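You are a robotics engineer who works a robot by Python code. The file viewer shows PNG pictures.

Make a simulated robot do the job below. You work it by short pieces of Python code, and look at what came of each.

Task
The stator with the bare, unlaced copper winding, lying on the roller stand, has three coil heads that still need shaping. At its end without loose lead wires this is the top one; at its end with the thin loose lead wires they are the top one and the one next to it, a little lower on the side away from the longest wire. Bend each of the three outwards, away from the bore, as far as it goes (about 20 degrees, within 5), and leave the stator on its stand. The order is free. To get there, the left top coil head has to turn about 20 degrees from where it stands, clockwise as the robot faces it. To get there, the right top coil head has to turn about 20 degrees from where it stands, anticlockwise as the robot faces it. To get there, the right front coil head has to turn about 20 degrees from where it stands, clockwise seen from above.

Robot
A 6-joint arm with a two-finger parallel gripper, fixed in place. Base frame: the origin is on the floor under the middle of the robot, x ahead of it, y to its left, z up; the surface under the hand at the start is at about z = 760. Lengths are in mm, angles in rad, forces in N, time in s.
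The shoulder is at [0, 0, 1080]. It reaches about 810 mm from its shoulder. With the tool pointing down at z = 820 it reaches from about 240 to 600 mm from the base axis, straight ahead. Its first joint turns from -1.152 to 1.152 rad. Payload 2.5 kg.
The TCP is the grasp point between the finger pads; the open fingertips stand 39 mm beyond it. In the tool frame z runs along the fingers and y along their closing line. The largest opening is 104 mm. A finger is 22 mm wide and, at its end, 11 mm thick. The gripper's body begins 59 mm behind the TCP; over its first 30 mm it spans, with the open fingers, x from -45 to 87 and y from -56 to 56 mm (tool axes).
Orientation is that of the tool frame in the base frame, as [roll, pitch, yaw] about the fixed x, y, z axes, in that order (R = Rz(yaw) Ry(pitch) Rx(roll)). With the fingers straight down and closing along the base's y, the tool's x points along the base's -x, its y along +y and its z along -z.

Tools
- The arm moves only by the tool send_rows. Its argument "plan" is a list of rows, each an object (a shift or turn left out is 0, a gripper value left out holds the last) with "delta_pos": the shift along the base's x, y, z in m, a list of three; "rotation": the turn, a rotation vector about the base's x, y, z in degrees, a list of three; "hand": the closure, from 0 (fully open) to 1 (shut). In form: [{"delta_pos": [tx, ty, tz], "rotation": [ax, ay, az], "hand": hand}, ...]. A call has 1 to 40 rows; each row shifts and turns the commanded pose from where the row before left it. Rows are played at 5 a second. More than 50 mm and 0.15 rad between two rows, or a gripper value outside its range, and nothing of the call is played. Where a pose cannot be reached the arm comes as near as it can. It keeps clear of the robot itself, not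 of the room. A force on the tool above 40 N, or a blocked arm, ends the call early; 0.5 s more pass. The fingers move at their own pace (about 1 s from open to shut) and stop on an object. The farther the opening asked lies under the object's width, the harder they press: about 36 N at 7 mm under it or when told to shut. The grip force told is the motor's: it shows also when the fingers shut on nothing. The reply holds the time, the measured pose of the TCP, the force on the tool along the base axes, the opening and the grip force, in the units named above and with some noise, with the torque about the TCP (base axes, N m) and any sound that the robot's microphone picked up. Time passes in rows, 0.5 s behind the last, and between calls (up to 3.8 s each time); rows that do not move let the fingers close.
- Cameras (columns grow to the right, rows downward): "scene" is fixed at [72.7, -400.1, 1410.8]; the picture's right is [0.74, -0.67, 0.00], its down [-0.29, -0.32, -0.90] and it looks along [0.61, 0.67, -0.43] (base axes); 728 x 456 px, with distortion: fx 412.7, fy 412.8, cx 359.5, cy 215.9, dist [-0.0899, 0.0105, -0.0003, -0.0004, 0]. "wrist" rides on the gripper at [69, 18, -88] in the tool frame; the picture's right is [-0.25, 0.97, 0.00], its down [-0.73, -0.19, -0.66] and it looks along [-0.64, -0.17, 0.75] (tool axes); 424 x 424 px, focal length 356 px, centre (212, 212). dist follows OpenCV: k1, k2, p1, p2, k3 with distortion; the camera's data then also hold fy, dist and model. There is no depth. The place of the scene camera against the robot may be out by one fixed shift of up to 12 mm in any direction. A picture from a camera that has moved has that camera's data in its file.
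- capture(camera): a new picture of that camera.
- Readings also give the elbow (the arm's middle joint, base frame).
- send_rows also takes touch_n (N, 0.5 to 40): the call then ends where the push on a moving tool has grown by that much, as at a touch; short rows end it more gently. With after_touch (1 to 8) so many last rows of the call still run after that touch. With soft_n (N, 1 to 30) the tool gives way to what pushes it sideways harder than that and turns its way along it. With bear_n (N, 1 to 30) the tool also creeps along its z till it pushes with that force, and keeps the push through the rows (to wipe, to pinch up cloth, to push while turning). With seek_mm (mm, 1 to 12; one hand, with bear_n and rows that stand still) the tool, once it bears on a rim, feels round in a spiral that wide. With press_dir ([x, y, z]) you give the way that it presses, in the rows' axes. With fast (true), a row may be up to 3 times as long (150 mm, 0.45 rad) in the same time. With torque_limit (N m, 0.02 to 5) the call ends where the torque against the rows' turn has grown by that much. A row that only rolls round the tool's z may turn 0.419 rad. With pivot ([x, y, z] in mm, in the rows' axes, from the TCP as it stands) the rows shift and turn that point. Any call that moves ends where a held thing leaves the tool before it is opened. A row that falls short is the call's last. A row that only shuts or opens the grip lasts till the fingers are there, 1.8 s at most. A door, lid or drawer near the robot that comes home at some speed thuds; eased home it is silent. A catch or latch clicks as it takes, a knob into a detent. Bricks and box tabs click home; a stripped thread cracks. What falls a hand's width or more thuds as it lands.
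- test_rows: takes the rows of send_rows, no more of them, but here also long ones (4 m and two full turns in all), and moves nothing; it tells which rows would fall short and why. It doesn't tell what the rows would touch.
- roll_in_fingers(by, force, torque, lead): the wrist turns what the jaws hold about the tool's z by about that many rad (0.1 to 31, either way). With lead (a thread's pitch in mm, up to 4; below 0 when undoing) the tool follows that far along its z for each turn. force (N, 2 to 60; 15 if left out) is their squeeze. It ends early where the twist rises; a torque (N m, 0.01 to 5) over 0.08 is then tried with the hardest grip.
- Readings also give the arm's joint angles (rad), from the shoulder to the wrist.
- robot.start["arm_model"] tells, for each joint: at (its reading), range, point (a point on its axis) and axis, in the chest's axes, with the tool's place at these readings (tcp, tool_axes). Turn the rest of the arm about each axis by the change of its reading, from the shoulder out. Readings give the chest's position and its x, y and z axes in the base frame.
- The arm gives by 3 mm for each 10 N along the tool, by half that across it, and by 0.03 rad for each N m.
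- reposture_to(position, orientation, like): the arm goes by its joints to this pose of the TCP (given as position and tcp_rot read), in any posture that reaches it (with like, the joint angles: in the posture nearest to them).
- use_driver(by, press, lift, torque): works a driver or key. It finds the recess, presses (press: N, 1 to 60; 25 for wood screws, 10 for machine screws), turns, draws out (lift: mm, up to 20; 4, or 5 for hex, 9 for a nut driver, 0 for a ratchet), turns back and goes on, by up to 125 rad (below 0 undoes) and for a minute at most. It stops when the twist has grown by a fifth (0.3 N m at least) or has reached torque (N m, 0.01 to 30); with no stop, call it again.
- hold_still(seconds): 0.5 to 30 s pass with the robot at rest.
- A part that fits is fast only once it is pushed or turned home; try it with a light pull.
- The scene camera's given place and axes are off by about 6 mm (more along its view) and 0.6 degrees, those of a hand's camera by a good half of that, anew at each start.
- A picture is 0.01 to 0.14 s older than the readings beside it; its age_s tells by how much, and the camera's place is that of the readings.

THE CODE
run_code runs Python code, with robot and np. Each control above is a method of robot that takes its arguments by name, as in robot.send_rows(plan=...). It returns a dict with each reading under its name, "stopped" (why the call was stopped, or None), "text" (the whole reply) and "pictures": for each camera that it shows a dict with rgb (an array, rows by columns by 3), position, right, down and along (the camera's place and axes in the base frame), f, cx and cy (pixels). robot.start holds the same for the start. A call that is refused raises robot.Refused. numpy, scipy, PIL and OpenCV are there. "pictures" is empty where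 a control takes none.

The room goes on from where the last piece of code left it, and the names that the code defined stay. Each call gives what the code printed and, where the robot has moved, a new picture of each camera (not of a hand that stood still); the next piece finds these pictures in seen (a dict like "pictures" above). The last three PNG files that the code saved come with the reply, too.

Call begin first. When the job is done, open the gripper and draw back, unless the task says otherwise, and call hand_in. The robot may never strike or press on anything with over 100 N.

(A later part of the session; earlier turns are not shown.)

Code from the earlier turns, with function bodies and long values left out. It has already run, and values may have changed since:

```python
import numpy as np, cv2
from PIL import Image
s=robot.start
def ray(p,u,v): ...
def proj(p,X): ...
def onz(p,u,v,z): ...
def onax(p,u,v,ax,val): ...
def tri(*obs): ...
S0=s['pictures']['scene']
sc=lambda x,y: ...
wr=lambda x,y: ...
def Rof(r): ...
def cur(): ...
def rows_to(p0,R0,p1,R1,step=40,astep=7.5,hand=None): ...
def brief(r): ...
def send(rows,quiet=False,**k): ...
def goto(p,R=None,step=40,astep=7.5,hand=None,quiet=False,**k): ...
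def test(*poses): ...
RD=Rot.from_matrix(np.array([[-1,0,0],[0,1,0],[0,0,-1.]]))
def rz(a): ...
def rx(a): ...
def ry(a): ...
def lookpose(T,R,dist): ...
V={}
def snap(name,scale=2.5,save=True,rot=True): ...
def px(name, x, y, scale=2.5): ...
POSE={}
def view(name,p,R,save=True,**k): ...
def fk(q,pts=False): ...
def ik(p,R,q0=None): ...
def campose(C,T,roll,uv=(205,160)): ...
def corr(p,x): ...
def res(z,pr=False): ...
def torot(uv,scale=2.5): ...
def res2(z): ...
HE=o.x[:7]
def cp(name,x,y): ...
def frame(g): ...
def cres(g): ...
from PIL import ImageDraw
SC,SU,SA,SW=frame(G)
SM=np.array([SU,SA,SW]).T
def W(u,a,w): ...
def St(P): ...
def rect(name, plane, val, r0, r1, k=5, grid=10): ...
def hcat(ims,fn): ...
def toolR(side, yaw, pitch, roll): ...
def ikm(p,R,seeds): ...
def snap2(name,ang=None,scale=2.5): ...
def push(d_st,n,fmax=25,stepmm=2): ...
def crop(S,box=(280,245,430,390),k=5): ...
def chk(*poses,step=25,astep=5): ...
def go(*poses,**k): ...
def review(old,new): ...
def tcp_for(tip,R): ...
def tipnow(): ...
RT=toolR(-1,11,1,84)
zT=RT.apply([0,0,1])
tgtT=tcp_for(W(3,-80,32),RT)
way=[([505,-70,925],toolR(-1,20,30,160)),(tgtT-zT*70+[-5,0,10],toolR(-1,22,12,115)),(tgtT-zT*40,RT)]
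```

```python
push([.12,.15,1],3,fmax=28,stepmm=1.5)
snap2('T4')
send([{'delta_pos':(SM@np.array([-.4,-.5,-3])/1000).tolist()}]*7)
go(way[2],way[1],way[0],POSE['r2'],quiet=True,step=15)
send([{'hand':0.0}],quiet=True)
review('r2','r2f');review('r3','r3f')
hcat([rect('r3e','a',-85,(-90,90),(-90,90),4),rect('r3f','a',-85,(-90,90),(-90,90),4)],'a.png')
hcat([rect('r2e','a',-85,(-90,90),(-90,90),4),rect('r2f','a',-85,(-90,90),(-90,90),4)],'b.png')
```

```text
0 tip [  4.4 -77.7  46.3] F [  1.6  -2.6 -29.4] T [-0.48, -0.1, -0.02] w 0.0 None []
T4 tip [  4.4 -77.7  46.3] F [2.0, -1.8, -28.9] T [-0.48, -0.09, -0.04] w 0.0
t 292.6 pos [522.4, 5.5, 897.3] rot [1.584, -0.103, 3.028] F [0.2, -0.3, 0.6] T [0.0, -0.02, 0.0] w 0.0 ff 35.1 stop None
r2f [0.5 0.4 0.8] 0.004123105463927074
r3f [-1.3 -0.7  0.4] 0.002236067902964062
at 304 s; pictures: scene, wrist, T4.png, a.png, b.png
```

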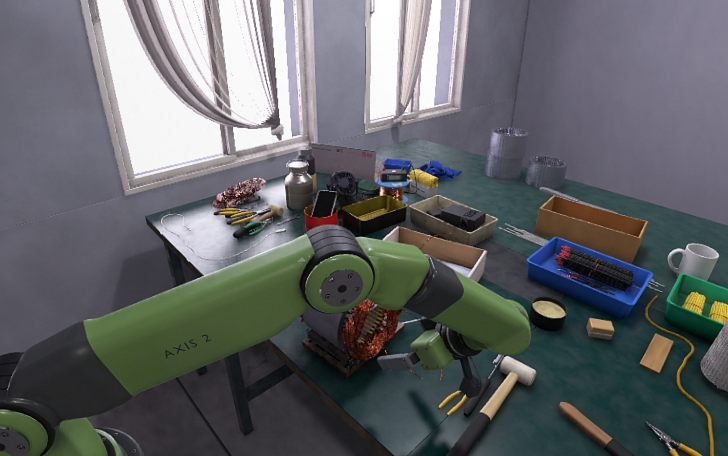

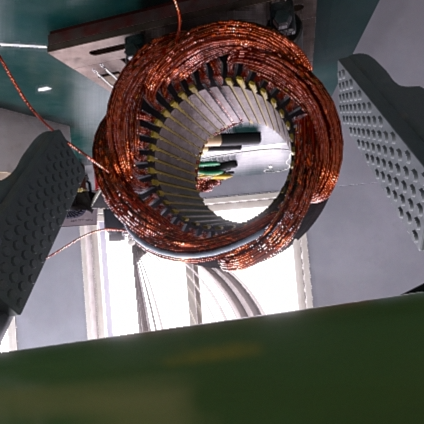

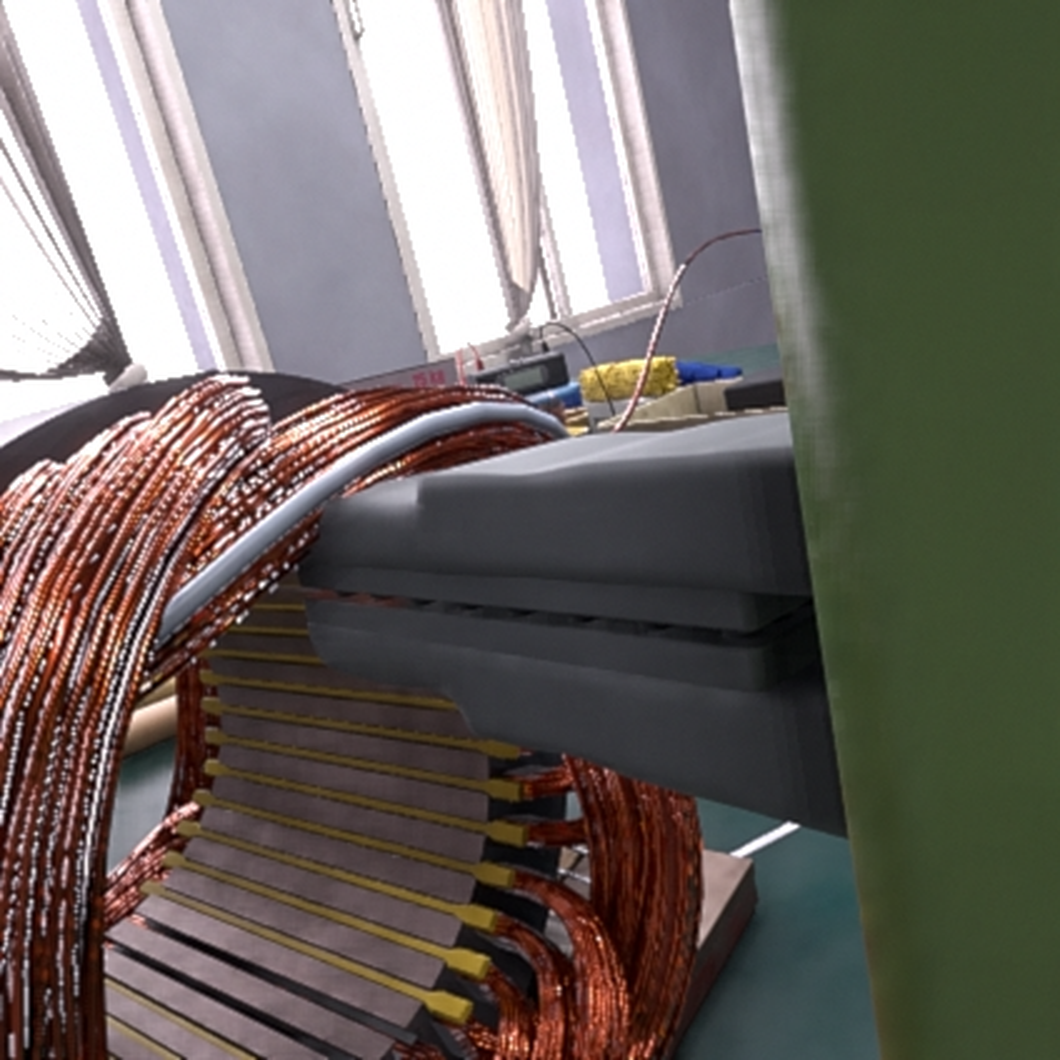

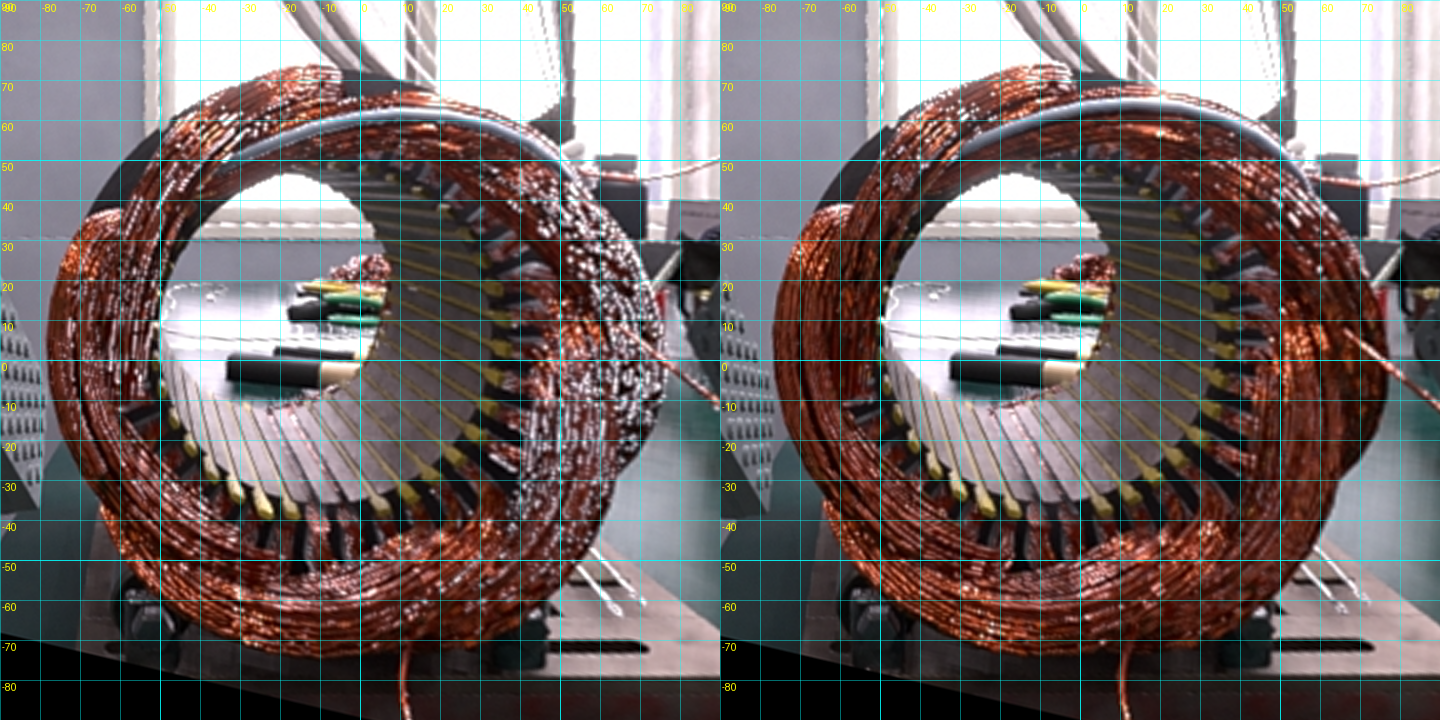

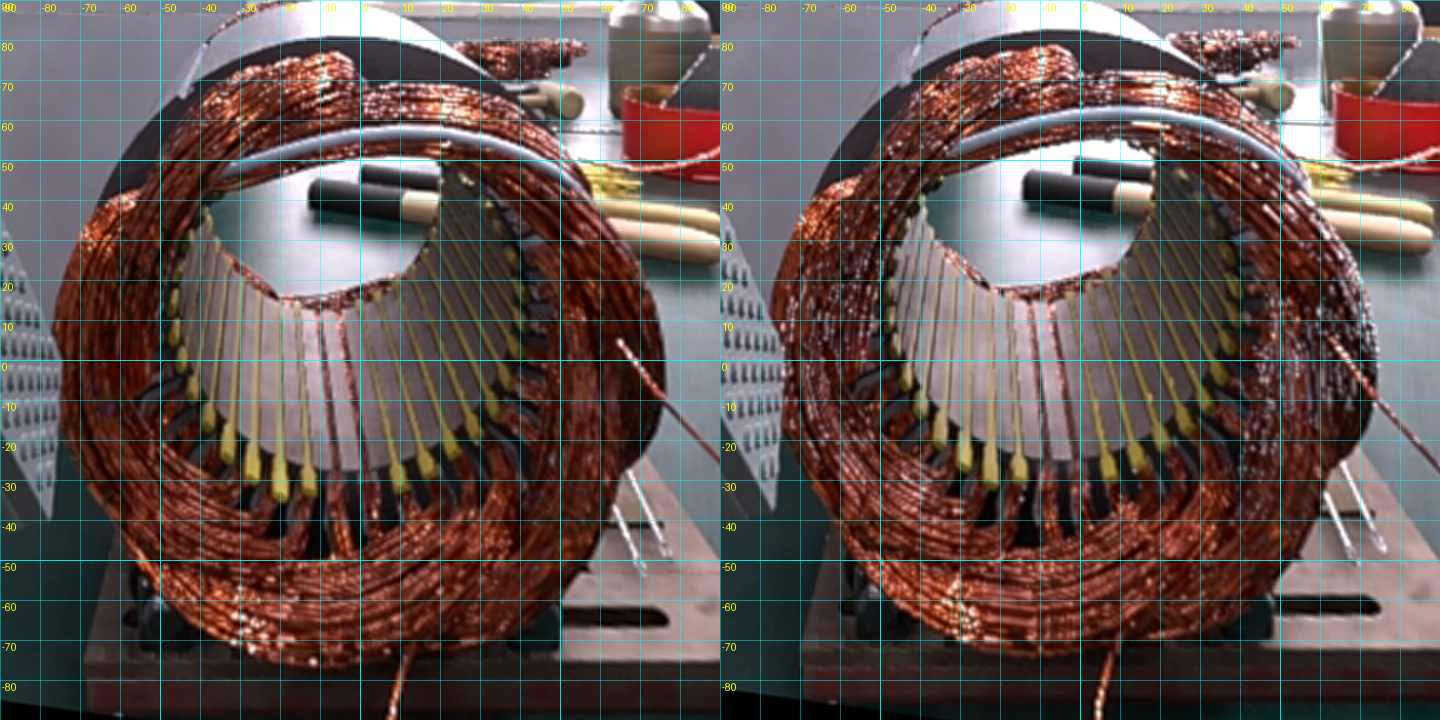

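```python
send([{'hand':1.0}],quiet=True)
RF=toolR(-1,6,0,146);zF=RF.apply([0,0,1])
tgtF=tcp_for(W(-27,-78,17.5),RF)
wayF=[(tgtF-zF*65+[0,0,5],toolR(-1,14,15,155)),(tgtF-zF*35,RF)]
print([ik(*w) for w in wayF])
go(*wayF,quiet=True)
go((tgtF-zF*33,RF))
goto(tgtF,RF,step=5,touch_n=4)
push([-.83,.2,.56],12,fmax=26)
snap2('F7');
```

```text
[(array([ 0.511,  1.356,  0.   ,  1.059,  0.507,  1.946, -2.664]), 0.0), (array([ 0.453,  1.587,  0.   ,  0.744,  0.358,  2.396, -2.693]), 0.0)]
t 309.5 pos [495.0, -27.9, 881.4] rot [1.568, 0.976, 3.112] F [-0.4, 0.1, 0.7] T [-0.01, 0.04, -0.01] w 0.1 ff 34.9 stop None
t 311.2 pos [497.8, 4.7, 882.1] rot [1.579, 0.979, 3.121] F [-0.1, -1.1, 0.0] T [-0.02, -0.01, -0.01] w 0.1 ff 35.6 stop None
0 tip [-26.5 -79.1  18.9] F [ 0.2 -0.2 -0.5] T [-0.02, 0.02, 0.03] w 0.1 None []
1 tip [-27.8 -76.9  20.7] F [ 0.4 -0.3 -0.1] T [-0.02, -0.01, 0.0] w 0.1 None []
2 tip [-30.4 -75.8  21.3] F [-0.4  0.6 -0.7] T [-0.01, 0.04, 0.02] w 0.1 None []
3 tip [-30.8 -77.3  21.8] F [-0.2  0.   0.2] T [0.03, 0.04, -0.01] w 0.1 None []
4 tip [-34.2 -75.3  22.9] F [ 0.9 -0.9 -0.5] T [0.03, -0.03, 0.01] w 0.1 None []
5 tip [-34.6 -75.3  23.2] F [ 5.1 -0.4 -3. ] T [-0.07, -0.04, -0.11] w 0.1 None []
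6 tip [-34.8 -76.3  24.3] F [ 9.4  1.1 -5.9] T [-0.12, -0.12, -0.15] w 0.1 None []
7 tip [-34.8 -74.9  24.7] F [15.1 -2.5 -8.6] T [-0.16, -0.16, -0.23] w 0.1 None []
8 tip [-34.7 -75.6  27.8] F [19.5 -3.5 -8.9] T [-0.1, -0.16, -0.29] w 0.1 None []
9 tip [-37.5 -76.9  25.9] F [ 21.8  -4.3 -11.9] T [-0.13, -0.13, -0.36] w 0.1 None []
10 tip [-37.2 -76.3  26.6] F [ 21.5  -3.1 -10.9] T [-0.14, -0.12, -0.34] w 0.1 None []
11 tip [-40.  -73.5  27. ] F [ 22.9  -1.7 -12.8] T [-0.17, -0.12, -0.38] w 0.1 None []
F7 tip [-40.  -73.5  27.1] F [23.5, 0.9, -12.6] T [-0.18, -0.13, -0.41] w 0.1
at 325 s; pictures: scene, wrist, F7.png
```

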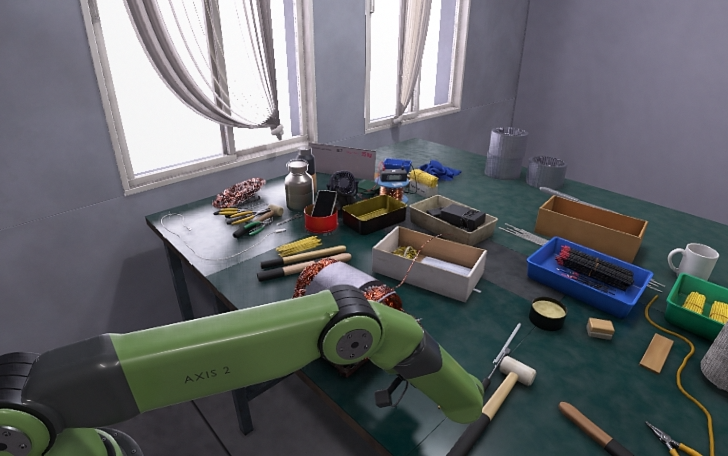

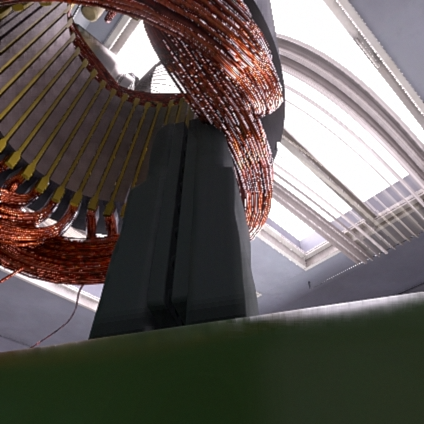

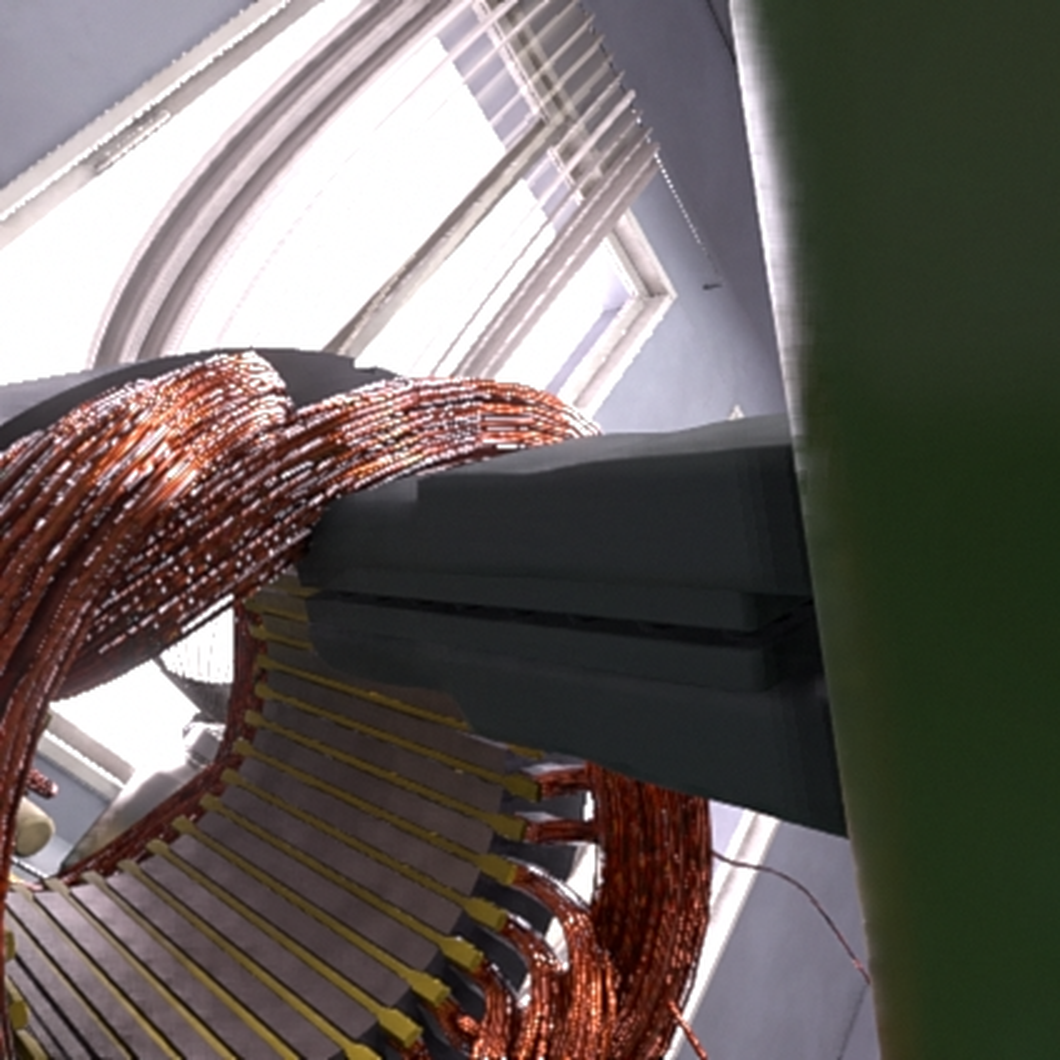

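```python
Sa=robot.capture(camera='scene')['pictures']['scene']
send([{'delta_pos':(SM@np.array([1.25,-.3,-.84])/1000).tolist()}]*14)
snap2('F8')
Sb=robot.capture(camera='scene')['pictures']['scene']
go(wayF[1],wayF[0],POSE['r3'],quiet=True,step=15)
send([{'hand':0.0}],quiet=True)
review('r3','r3g');review('r2','r2g')
hcat([rect('r3f','a',-85,(-90,90),(-90,90),4),rect('r3g','a',-85,(-90,90),(-90,90),4)],'a.png')
hcat([rect('r2f','a',-85,(-90,90),(-90,90),4),rect('r2g','a',-85,(-90,90),(-90,90),4)],'b.png')
hcat([crop(Sa),crop(Sb)],'c.png')
```

```text
t 328.0 pos [495.7, 4.4, 882.2] rot [1.575, 0.98, 3.122] F [0.0, -0.1, -0.1] T [0.01, -0.03, -0.01] w 0.1 ff 35.5 stop None
F8 tip [-27.4 -78.3  18.2] F [0.0, 0.2, 0.6] T [-0.02, 0.02, -0.03] w 0.1
r3g [ 0.8 -1.1  1.6] 0.01027781808210912
r2g [ 0.6 -0.8  1. ] 0.010282997552024995
at 338 s; pictures: scene, wrist, a.png, b.png, c.png
```

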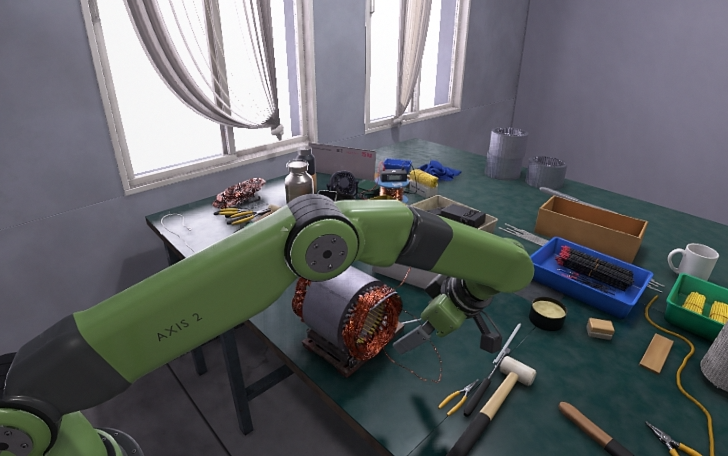

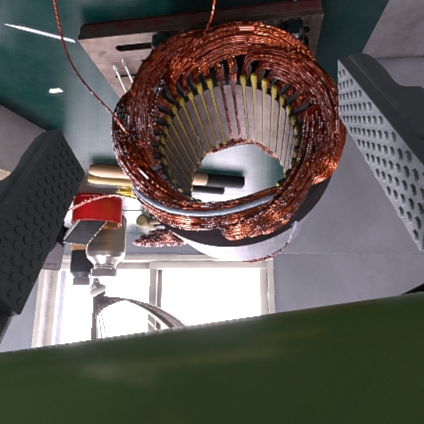

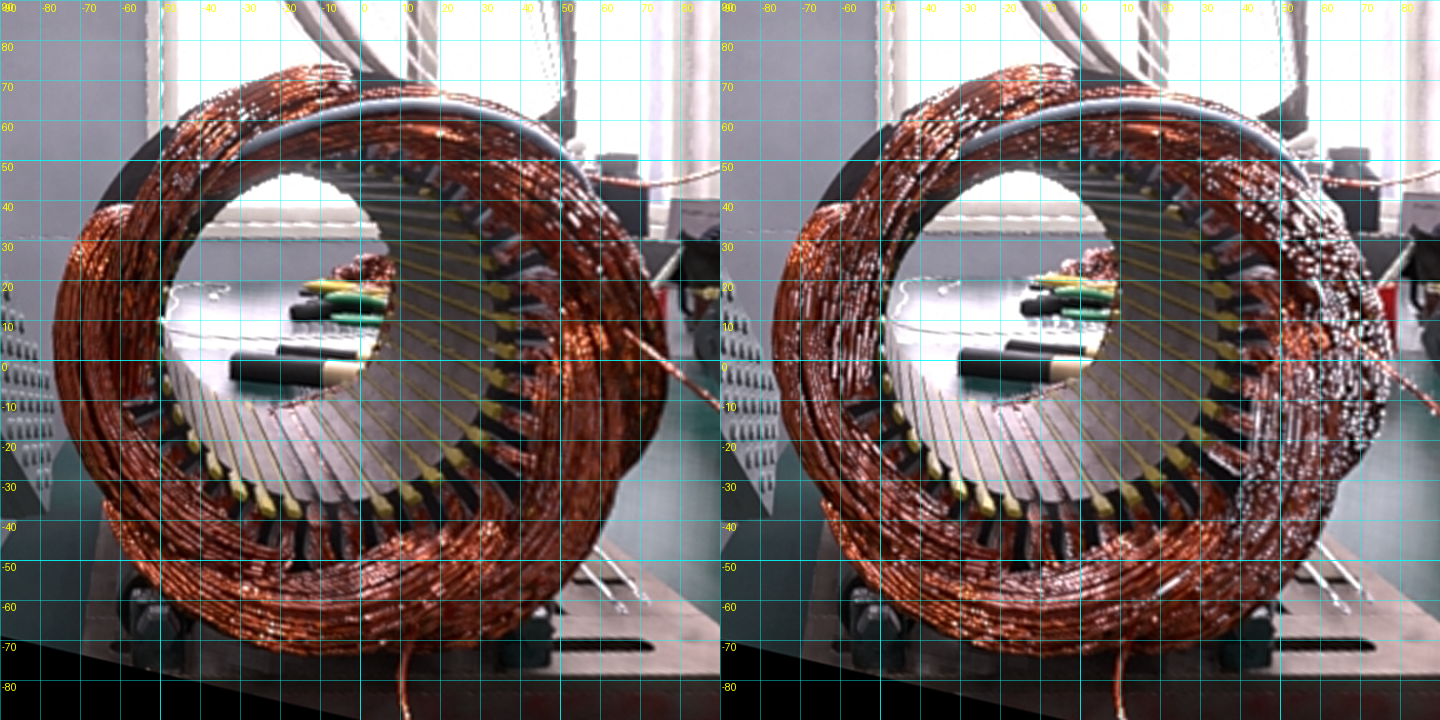

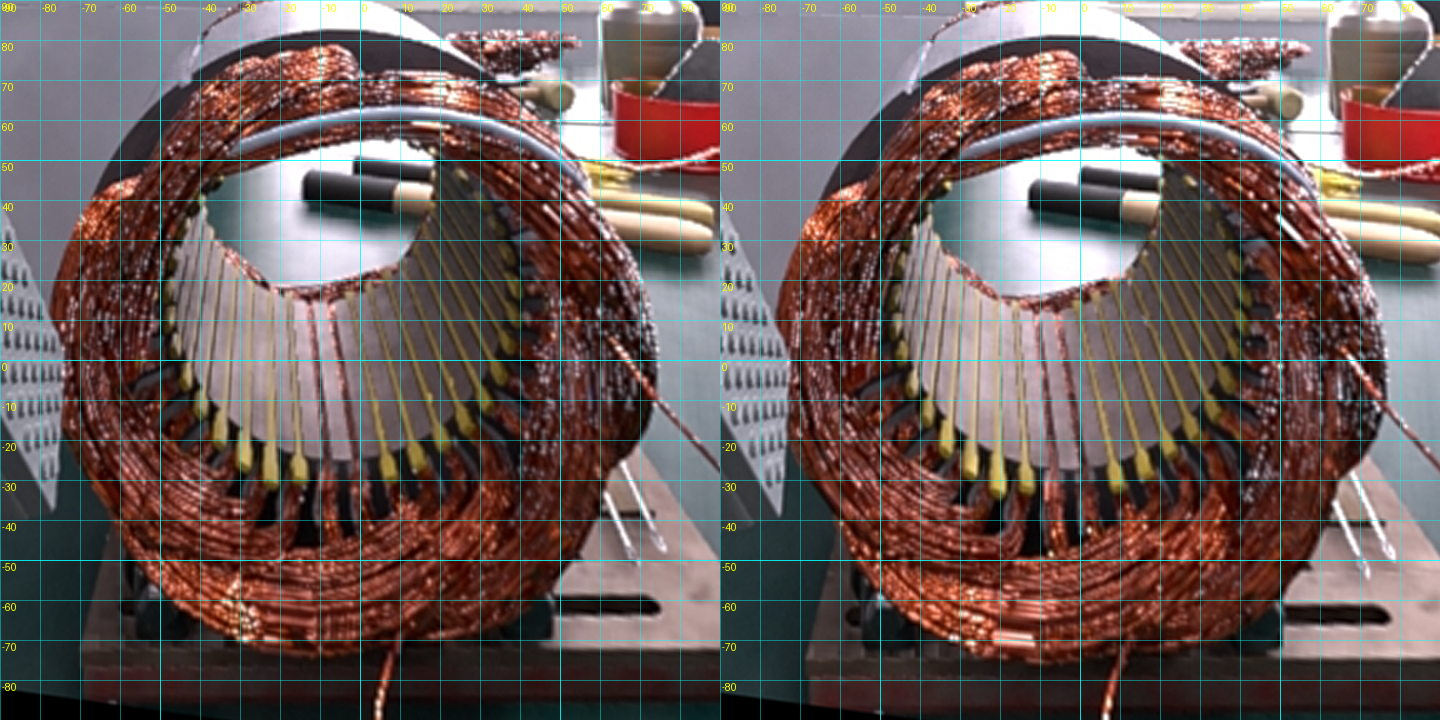

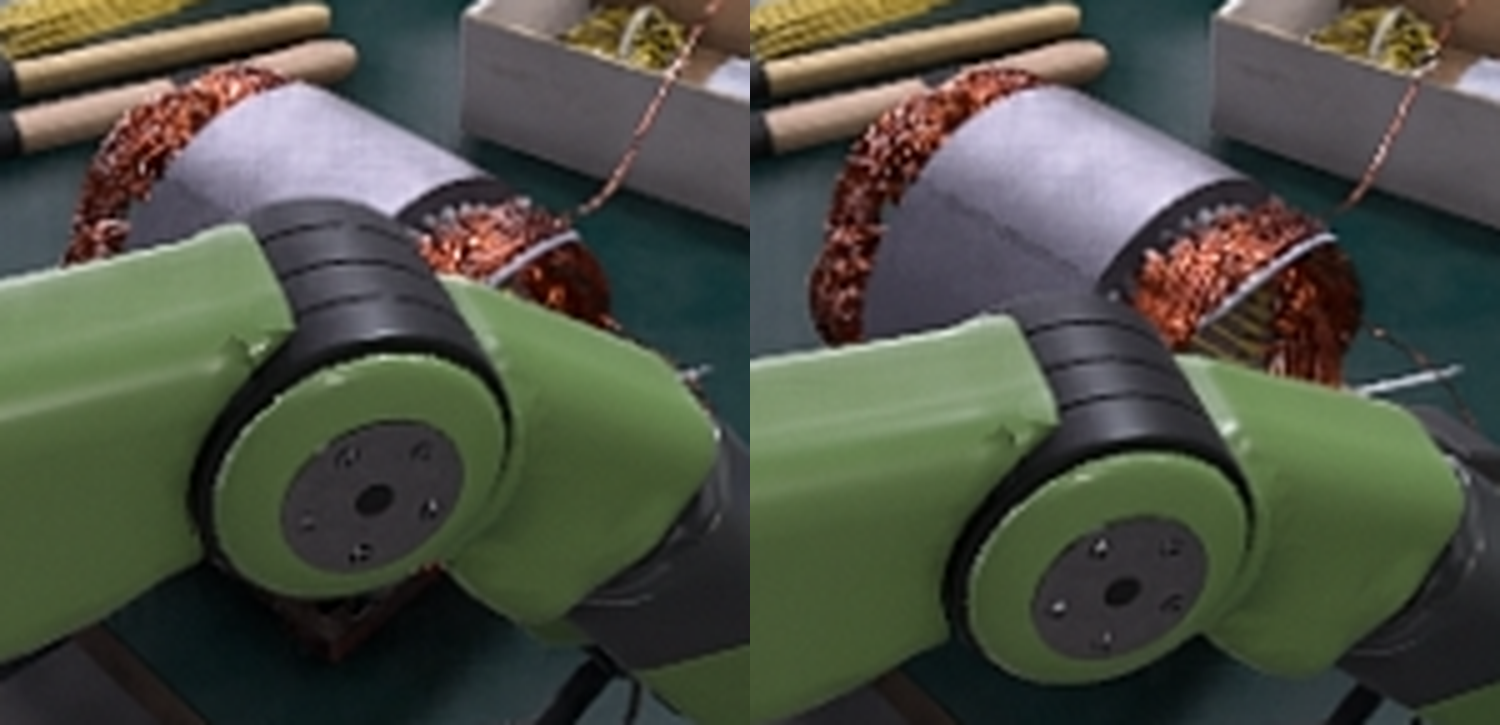

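```python
go(POSE['r5'],quiet=True,step=35,astep=7)
review('t1','t1h');review('t2','t2h')
go(([470,270,1070],rz(-70)*RD),quiet=True,step=35,astep=7)
review('l1','l1h');review('l2','l2h')
def polar(name,a,k=6):
    th=np.radians(np.arange(200,0,-1/k));rr=np.arange(85,30,-1/k)
    T,Rr_=np.meshgrid(th,rr);P=np.stack([Rr_*np.cos(T),np.full_like(T,a),Rr_*np.sin(T)],-1).reshape(-1,3)@SM.T+SC
    uv=proj(corr(V[name],HE),P).reshape(T.shape+(2,)).astype(np.float32)
    im=Image.fromarray(cv2.remap(V[name]['rgb'],uv[...,0],uv[...,1],cv2.INTER_CUBIC));d=ImageDraw.Draw(im,'RGBA')
    for g in range(40,85,10):d.line([(0,(85-g)*k),(im.width,(85-g)*k)],fill=(0,255,255,130));d.text((2,(85-g)*k),str(g),fill='yellow')
    for g in range(20,200,20):d.line([((200-g)*k,0),((200-g)*k,im.height)],fill=(0,255,255,90));d.text(((200-g)*k,2),str(g),fill='yellow')
    return im
def vcat(ims,fn):
    o=Image.new('RGB',(max(i.width for i in ims),sum(i.height for i in ims)));y=0
    for i in ims:o.paste(i,(0,y));y+=i.height
    o.save(fn)
vcat([polar('l2',85),polar('l2h',82)],'a.png')
vcat([polar('r3b',-85),polar('r3g',-82),polar('r2g',-82)],'b.png')
hcat([rect('t2','w',50,(110,30),(-90,90),4),rect('t2h','w',55,(110,30),(-90,90),4),rect('t1','w',50,(-30,-110),(-90,90),4),rect('t1h','w',55,(-30,-110),(-90,90),4)],'c.png')
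```

```text
t1h [ 1.4 -1.3 -0.2] 0.006676012954961991
t2h [-0.2 -0.4 -1.4] 0.006245466136055557
l1h [ 1.3 -1.4 -0.4] 0.0014142135329103748
l2h [ 0.   0.7 -0.9] 0.003754169959984323
at 354 s; pictures: scene, wrist, a.png, b.png, c.png
```

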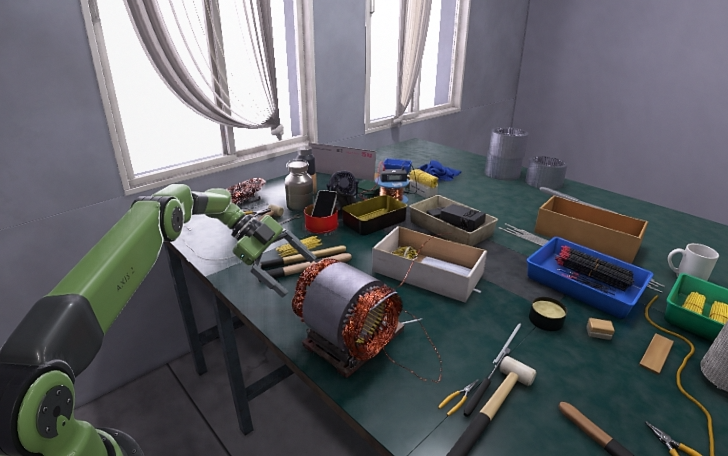

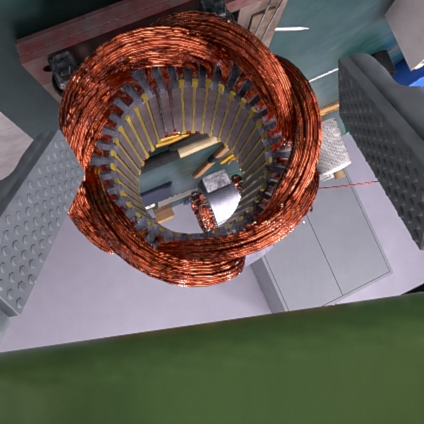

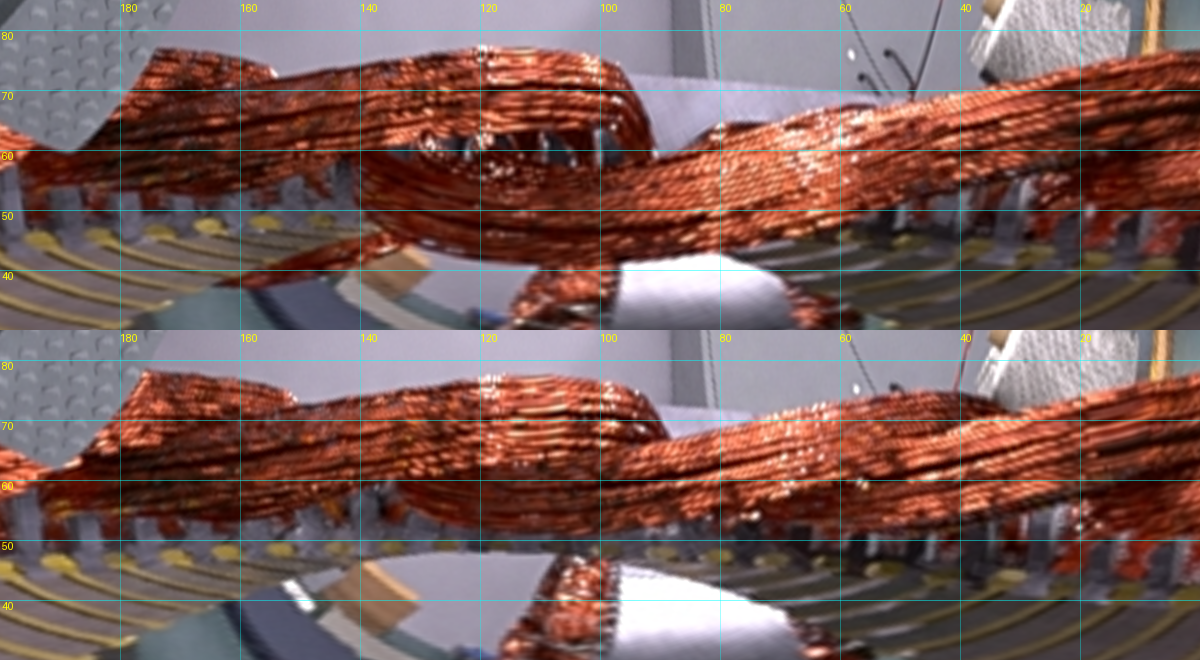

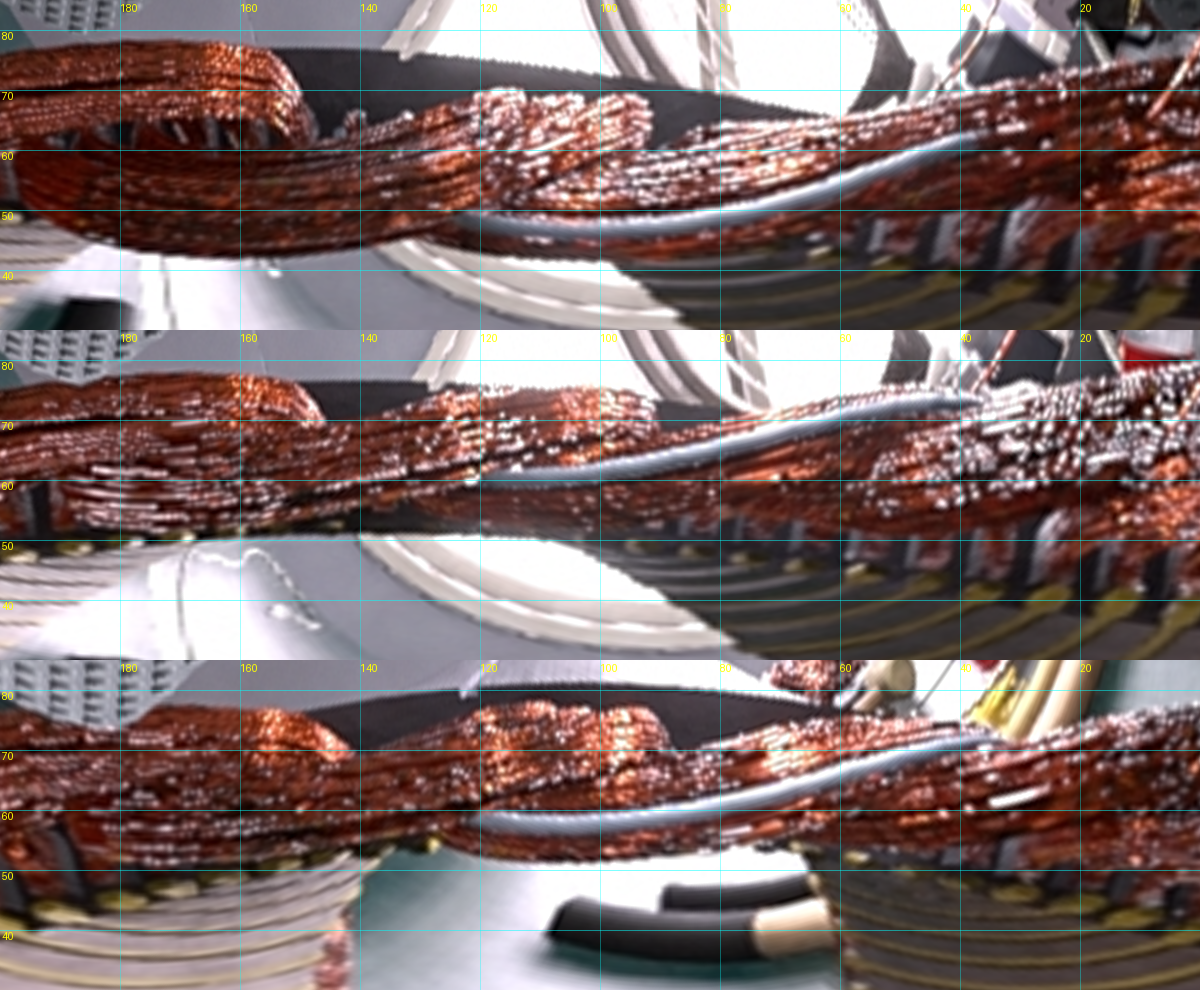

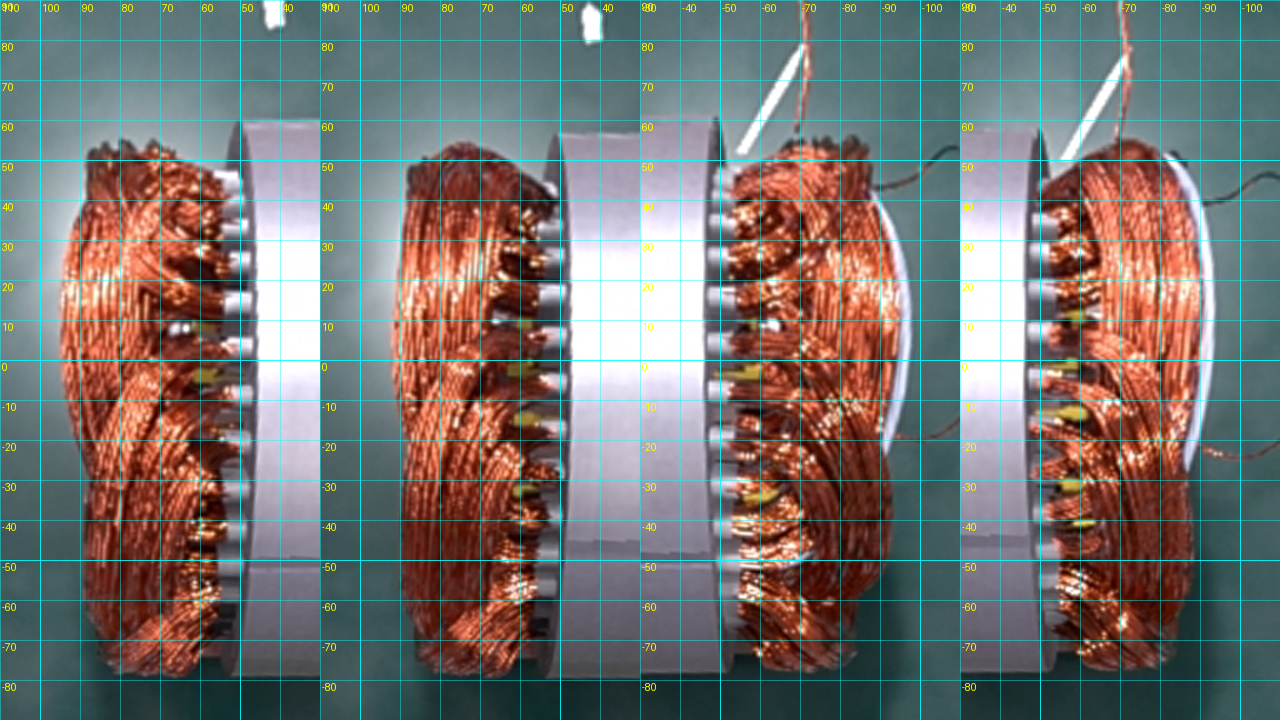

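```python
go(POSE['l3'],quiet=True)
send([{'hand':1.0}],quiet=True)
RL=toolR(1,31,3,82);zL=RL.apply([0,0,1])
tgt=tcp_for(W(9,79,32),RL)
wayL=[(tgt-zL*70,toolR(1,38,8,90)),(tgt-zL*42,RL)]
print([ik(*w) for w in wayL])
go(*wayL,quiet=True)
go((tgt-zL*40,RL))
goto(tgt,RL,step=5,touch_n=4)
push([.15,-.15,1],12,fmax=27)
snap2('L9');
```

```text
[(array([-0.907,  1.383,  0.   ,  1.041, -1.973,  1.912,  0.249]), 0.0), (array([-0.85 ,  1.5  ,  0.   ,  0.832, -2.09 ,  2.099, -0.077]), 0.0)]
t 362.5 pos [482.5, 238.8, 900.2] rot [-1.623, -0.14, -2.511] F [0.1, 0.1, -0.6] T [-0.03, 0.01, 0.02] w 0.0 ff 34.9 stop None
t 364.7 pos [506.9, 205.2, 894.5] rot [-1.623, -0.14, -2.511] F [0.6, -0.2, -0.2] T [-0.03, -0.01, -0.01] w 0.0 ff 35.1 stop None
0 tip [ 7.5 77.5 31. ] F [-0.2 -0.5  0.4] T [0.0, 0.02, 0.03] w 0.0 None []
1 tip [ 8.6 77.3 34.5] F [ 0.7 -0.4 -0.1] T [0.03, -0.03, 0.03] w 0.0 None []
2 tip [ 7.9 77.7 36.3] F [ 0.6 -0.  -0.5] T [0.01, -0.01, -0.02] w 0.0 None []
3 tip [ 8.9 77.8 38.3] F [-0.3  0.1  0.5] T [0.0, 0.02, 0.0] w 0.0 None []
4 tip [ 9.9 77.5 41.4] F [ 0.7  0.  -2.4] T [-0.01, -0.01, 0.05] w 0.0 None []
5 tip [ 9.3 77.2 41.2] F [ 0.3  0.3 -6.5] T [0.08, 0.0, 0.01] w 0.0 None []
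6 tip [ 9.2 77.2 43.1] F [-1.1  2.1 -9.2] T [0.11, -0.05, -0.04] w 0.0 None []
7 tip [10.  77.  44.6] F [ -2.5   1.3 -12.8] T [0.14, -0.04, -0.03] w 0.0 None []
8 tip [10.1 76.2 42.9] F [ -3.8  -0.3 -17.3] T [0.2, -0.05, -0.04] w 0.0 None []
9 tip [10.  76.2 43.3] F [ -3.3   1.3 -21.9] T [0.29, 0.01, -0.06] w 0.0 None []
10 tip [10.3 76.1 45.1] F [ -2.5   1.2 -28.1] T [0.36, 0.06, -0.01] w 0.0 None []
L9 tip [10.3 76.1 45.2] F [-2.5, 1.4, -28.2] T [0.35, 0.08, -0.02] w 0.0
at 377 s; pictures: scene, wrist, L9.png
```

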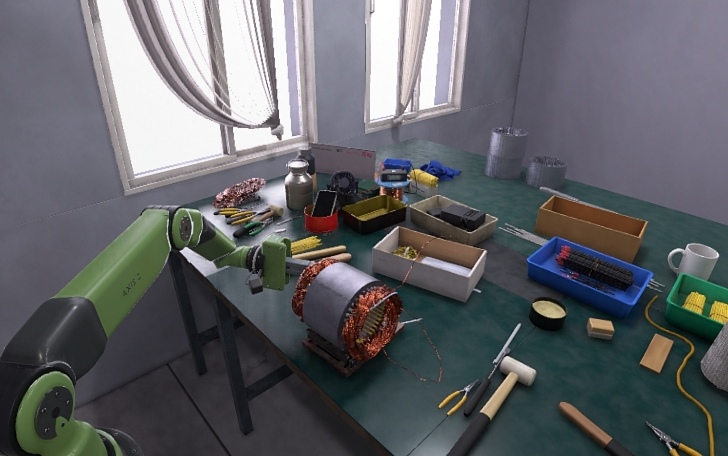

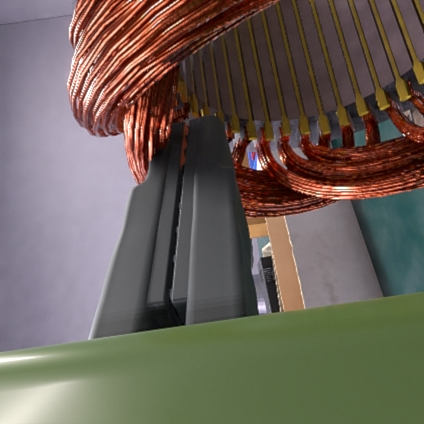

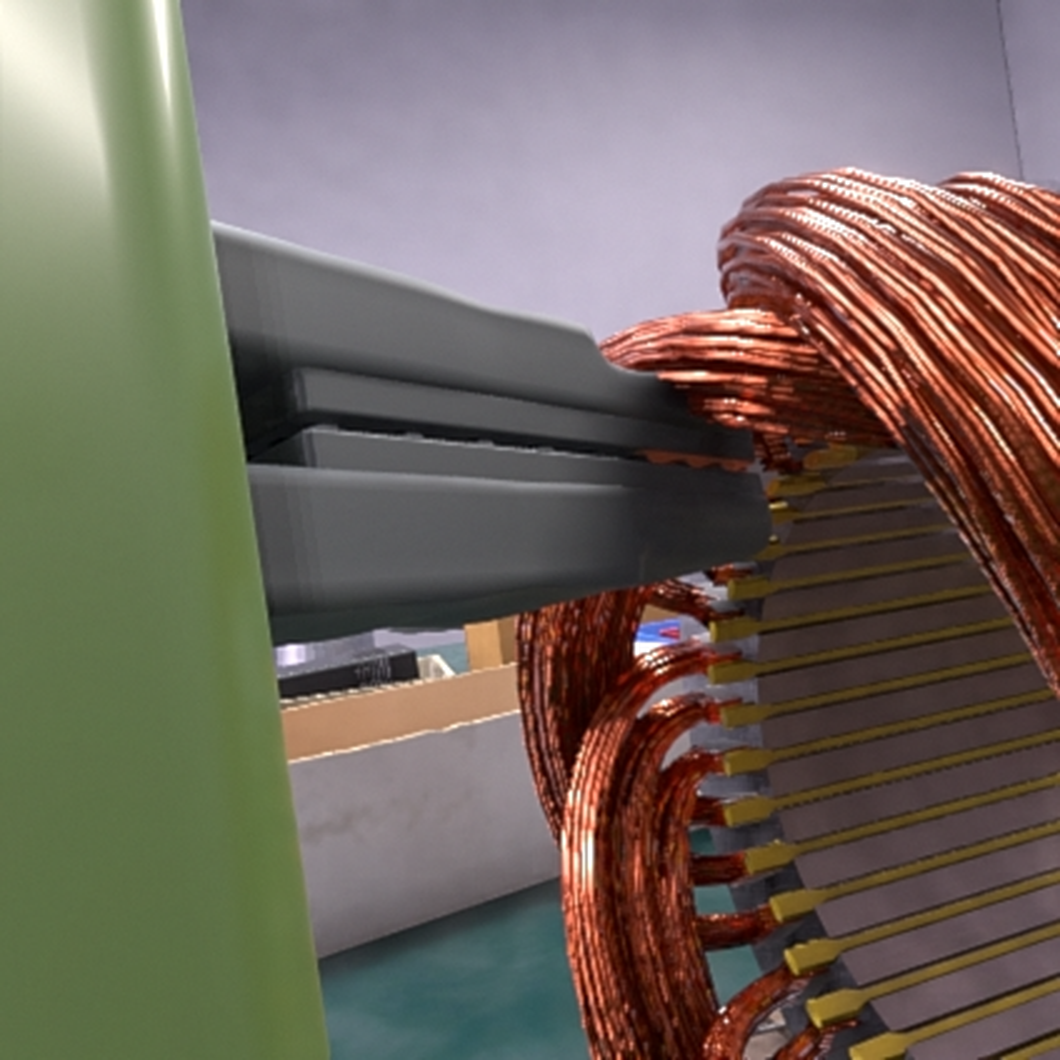

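```python
send([{'delta_pos':(SM@np.array([-.4,.4,-3])/1000).tolist()}]*7)
go(wayL[1],wayL[0],POSE['l3'],quiet=True,step=15)
send([{'hand':0.0}],quiet=True)
review('l2','l2i')
vcat([polar('l2',85),polar('l2h',82),polar('l2i',82)],'a.png')
go(POSE['l1'],([470,270,1070],rz(-70)*RD),(np.array(s['position']),Rof(s)),step=35,astep=7)
robot.hold_still(seconds=2)
S2=robot.capture(camera='scene')['pictures']['scene']
hcat([crop(S0),crop(S2)],'b.png')
d=np.abs(cv2.GaussianBlur(S2['rgb'],(3,3),0).astype(int)-cv2.GaussianBlur(S0['rgb'],(3,3),0).astype(int)).max(2)
Image.fromarray(np.clip(d*4,0,255).astype(np.uint8)).resize((1456,912)).save('c.png')
```

```text
t 379.0 pos [507.3, 205.5, 897.0] rot [-1.625, -0.138, -2.512] F [0.0, -0.6, -0.8] T [0.0, 0.02, 0.0] w 0.0 ff 35.4 stop None
l2i [-0.3 -0.8  1.2] 0.003411844860844327
t 390.0 pos [493.2, 268.3, 942.9] rot [3.004, 0.564, 1.848] F [0.5, -0.5, 0.4] T [-0.01, 0.04, -0.01] w 103.7 ff 0.0 stop None
t 391.6 pos [469.9, 268.8, 1073.1] rot [-3.141, 0.0, 1.916] F [0.5, -0.5, -0.2] T [0.01, -0.04, -0.03] w 103.7 ff 0.0 stop None
t 394.3 pos [406.8, 114.9, 1145.7] rot [3.139, 0.001, -3.135] F [0.9, 0.5, -0.6] T [-0.05, -0.01, -0.01] w 103.7 ff 0.1 stop None
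at 396 s; pictures: scene, wrist, a.png, b.png, c.png
```

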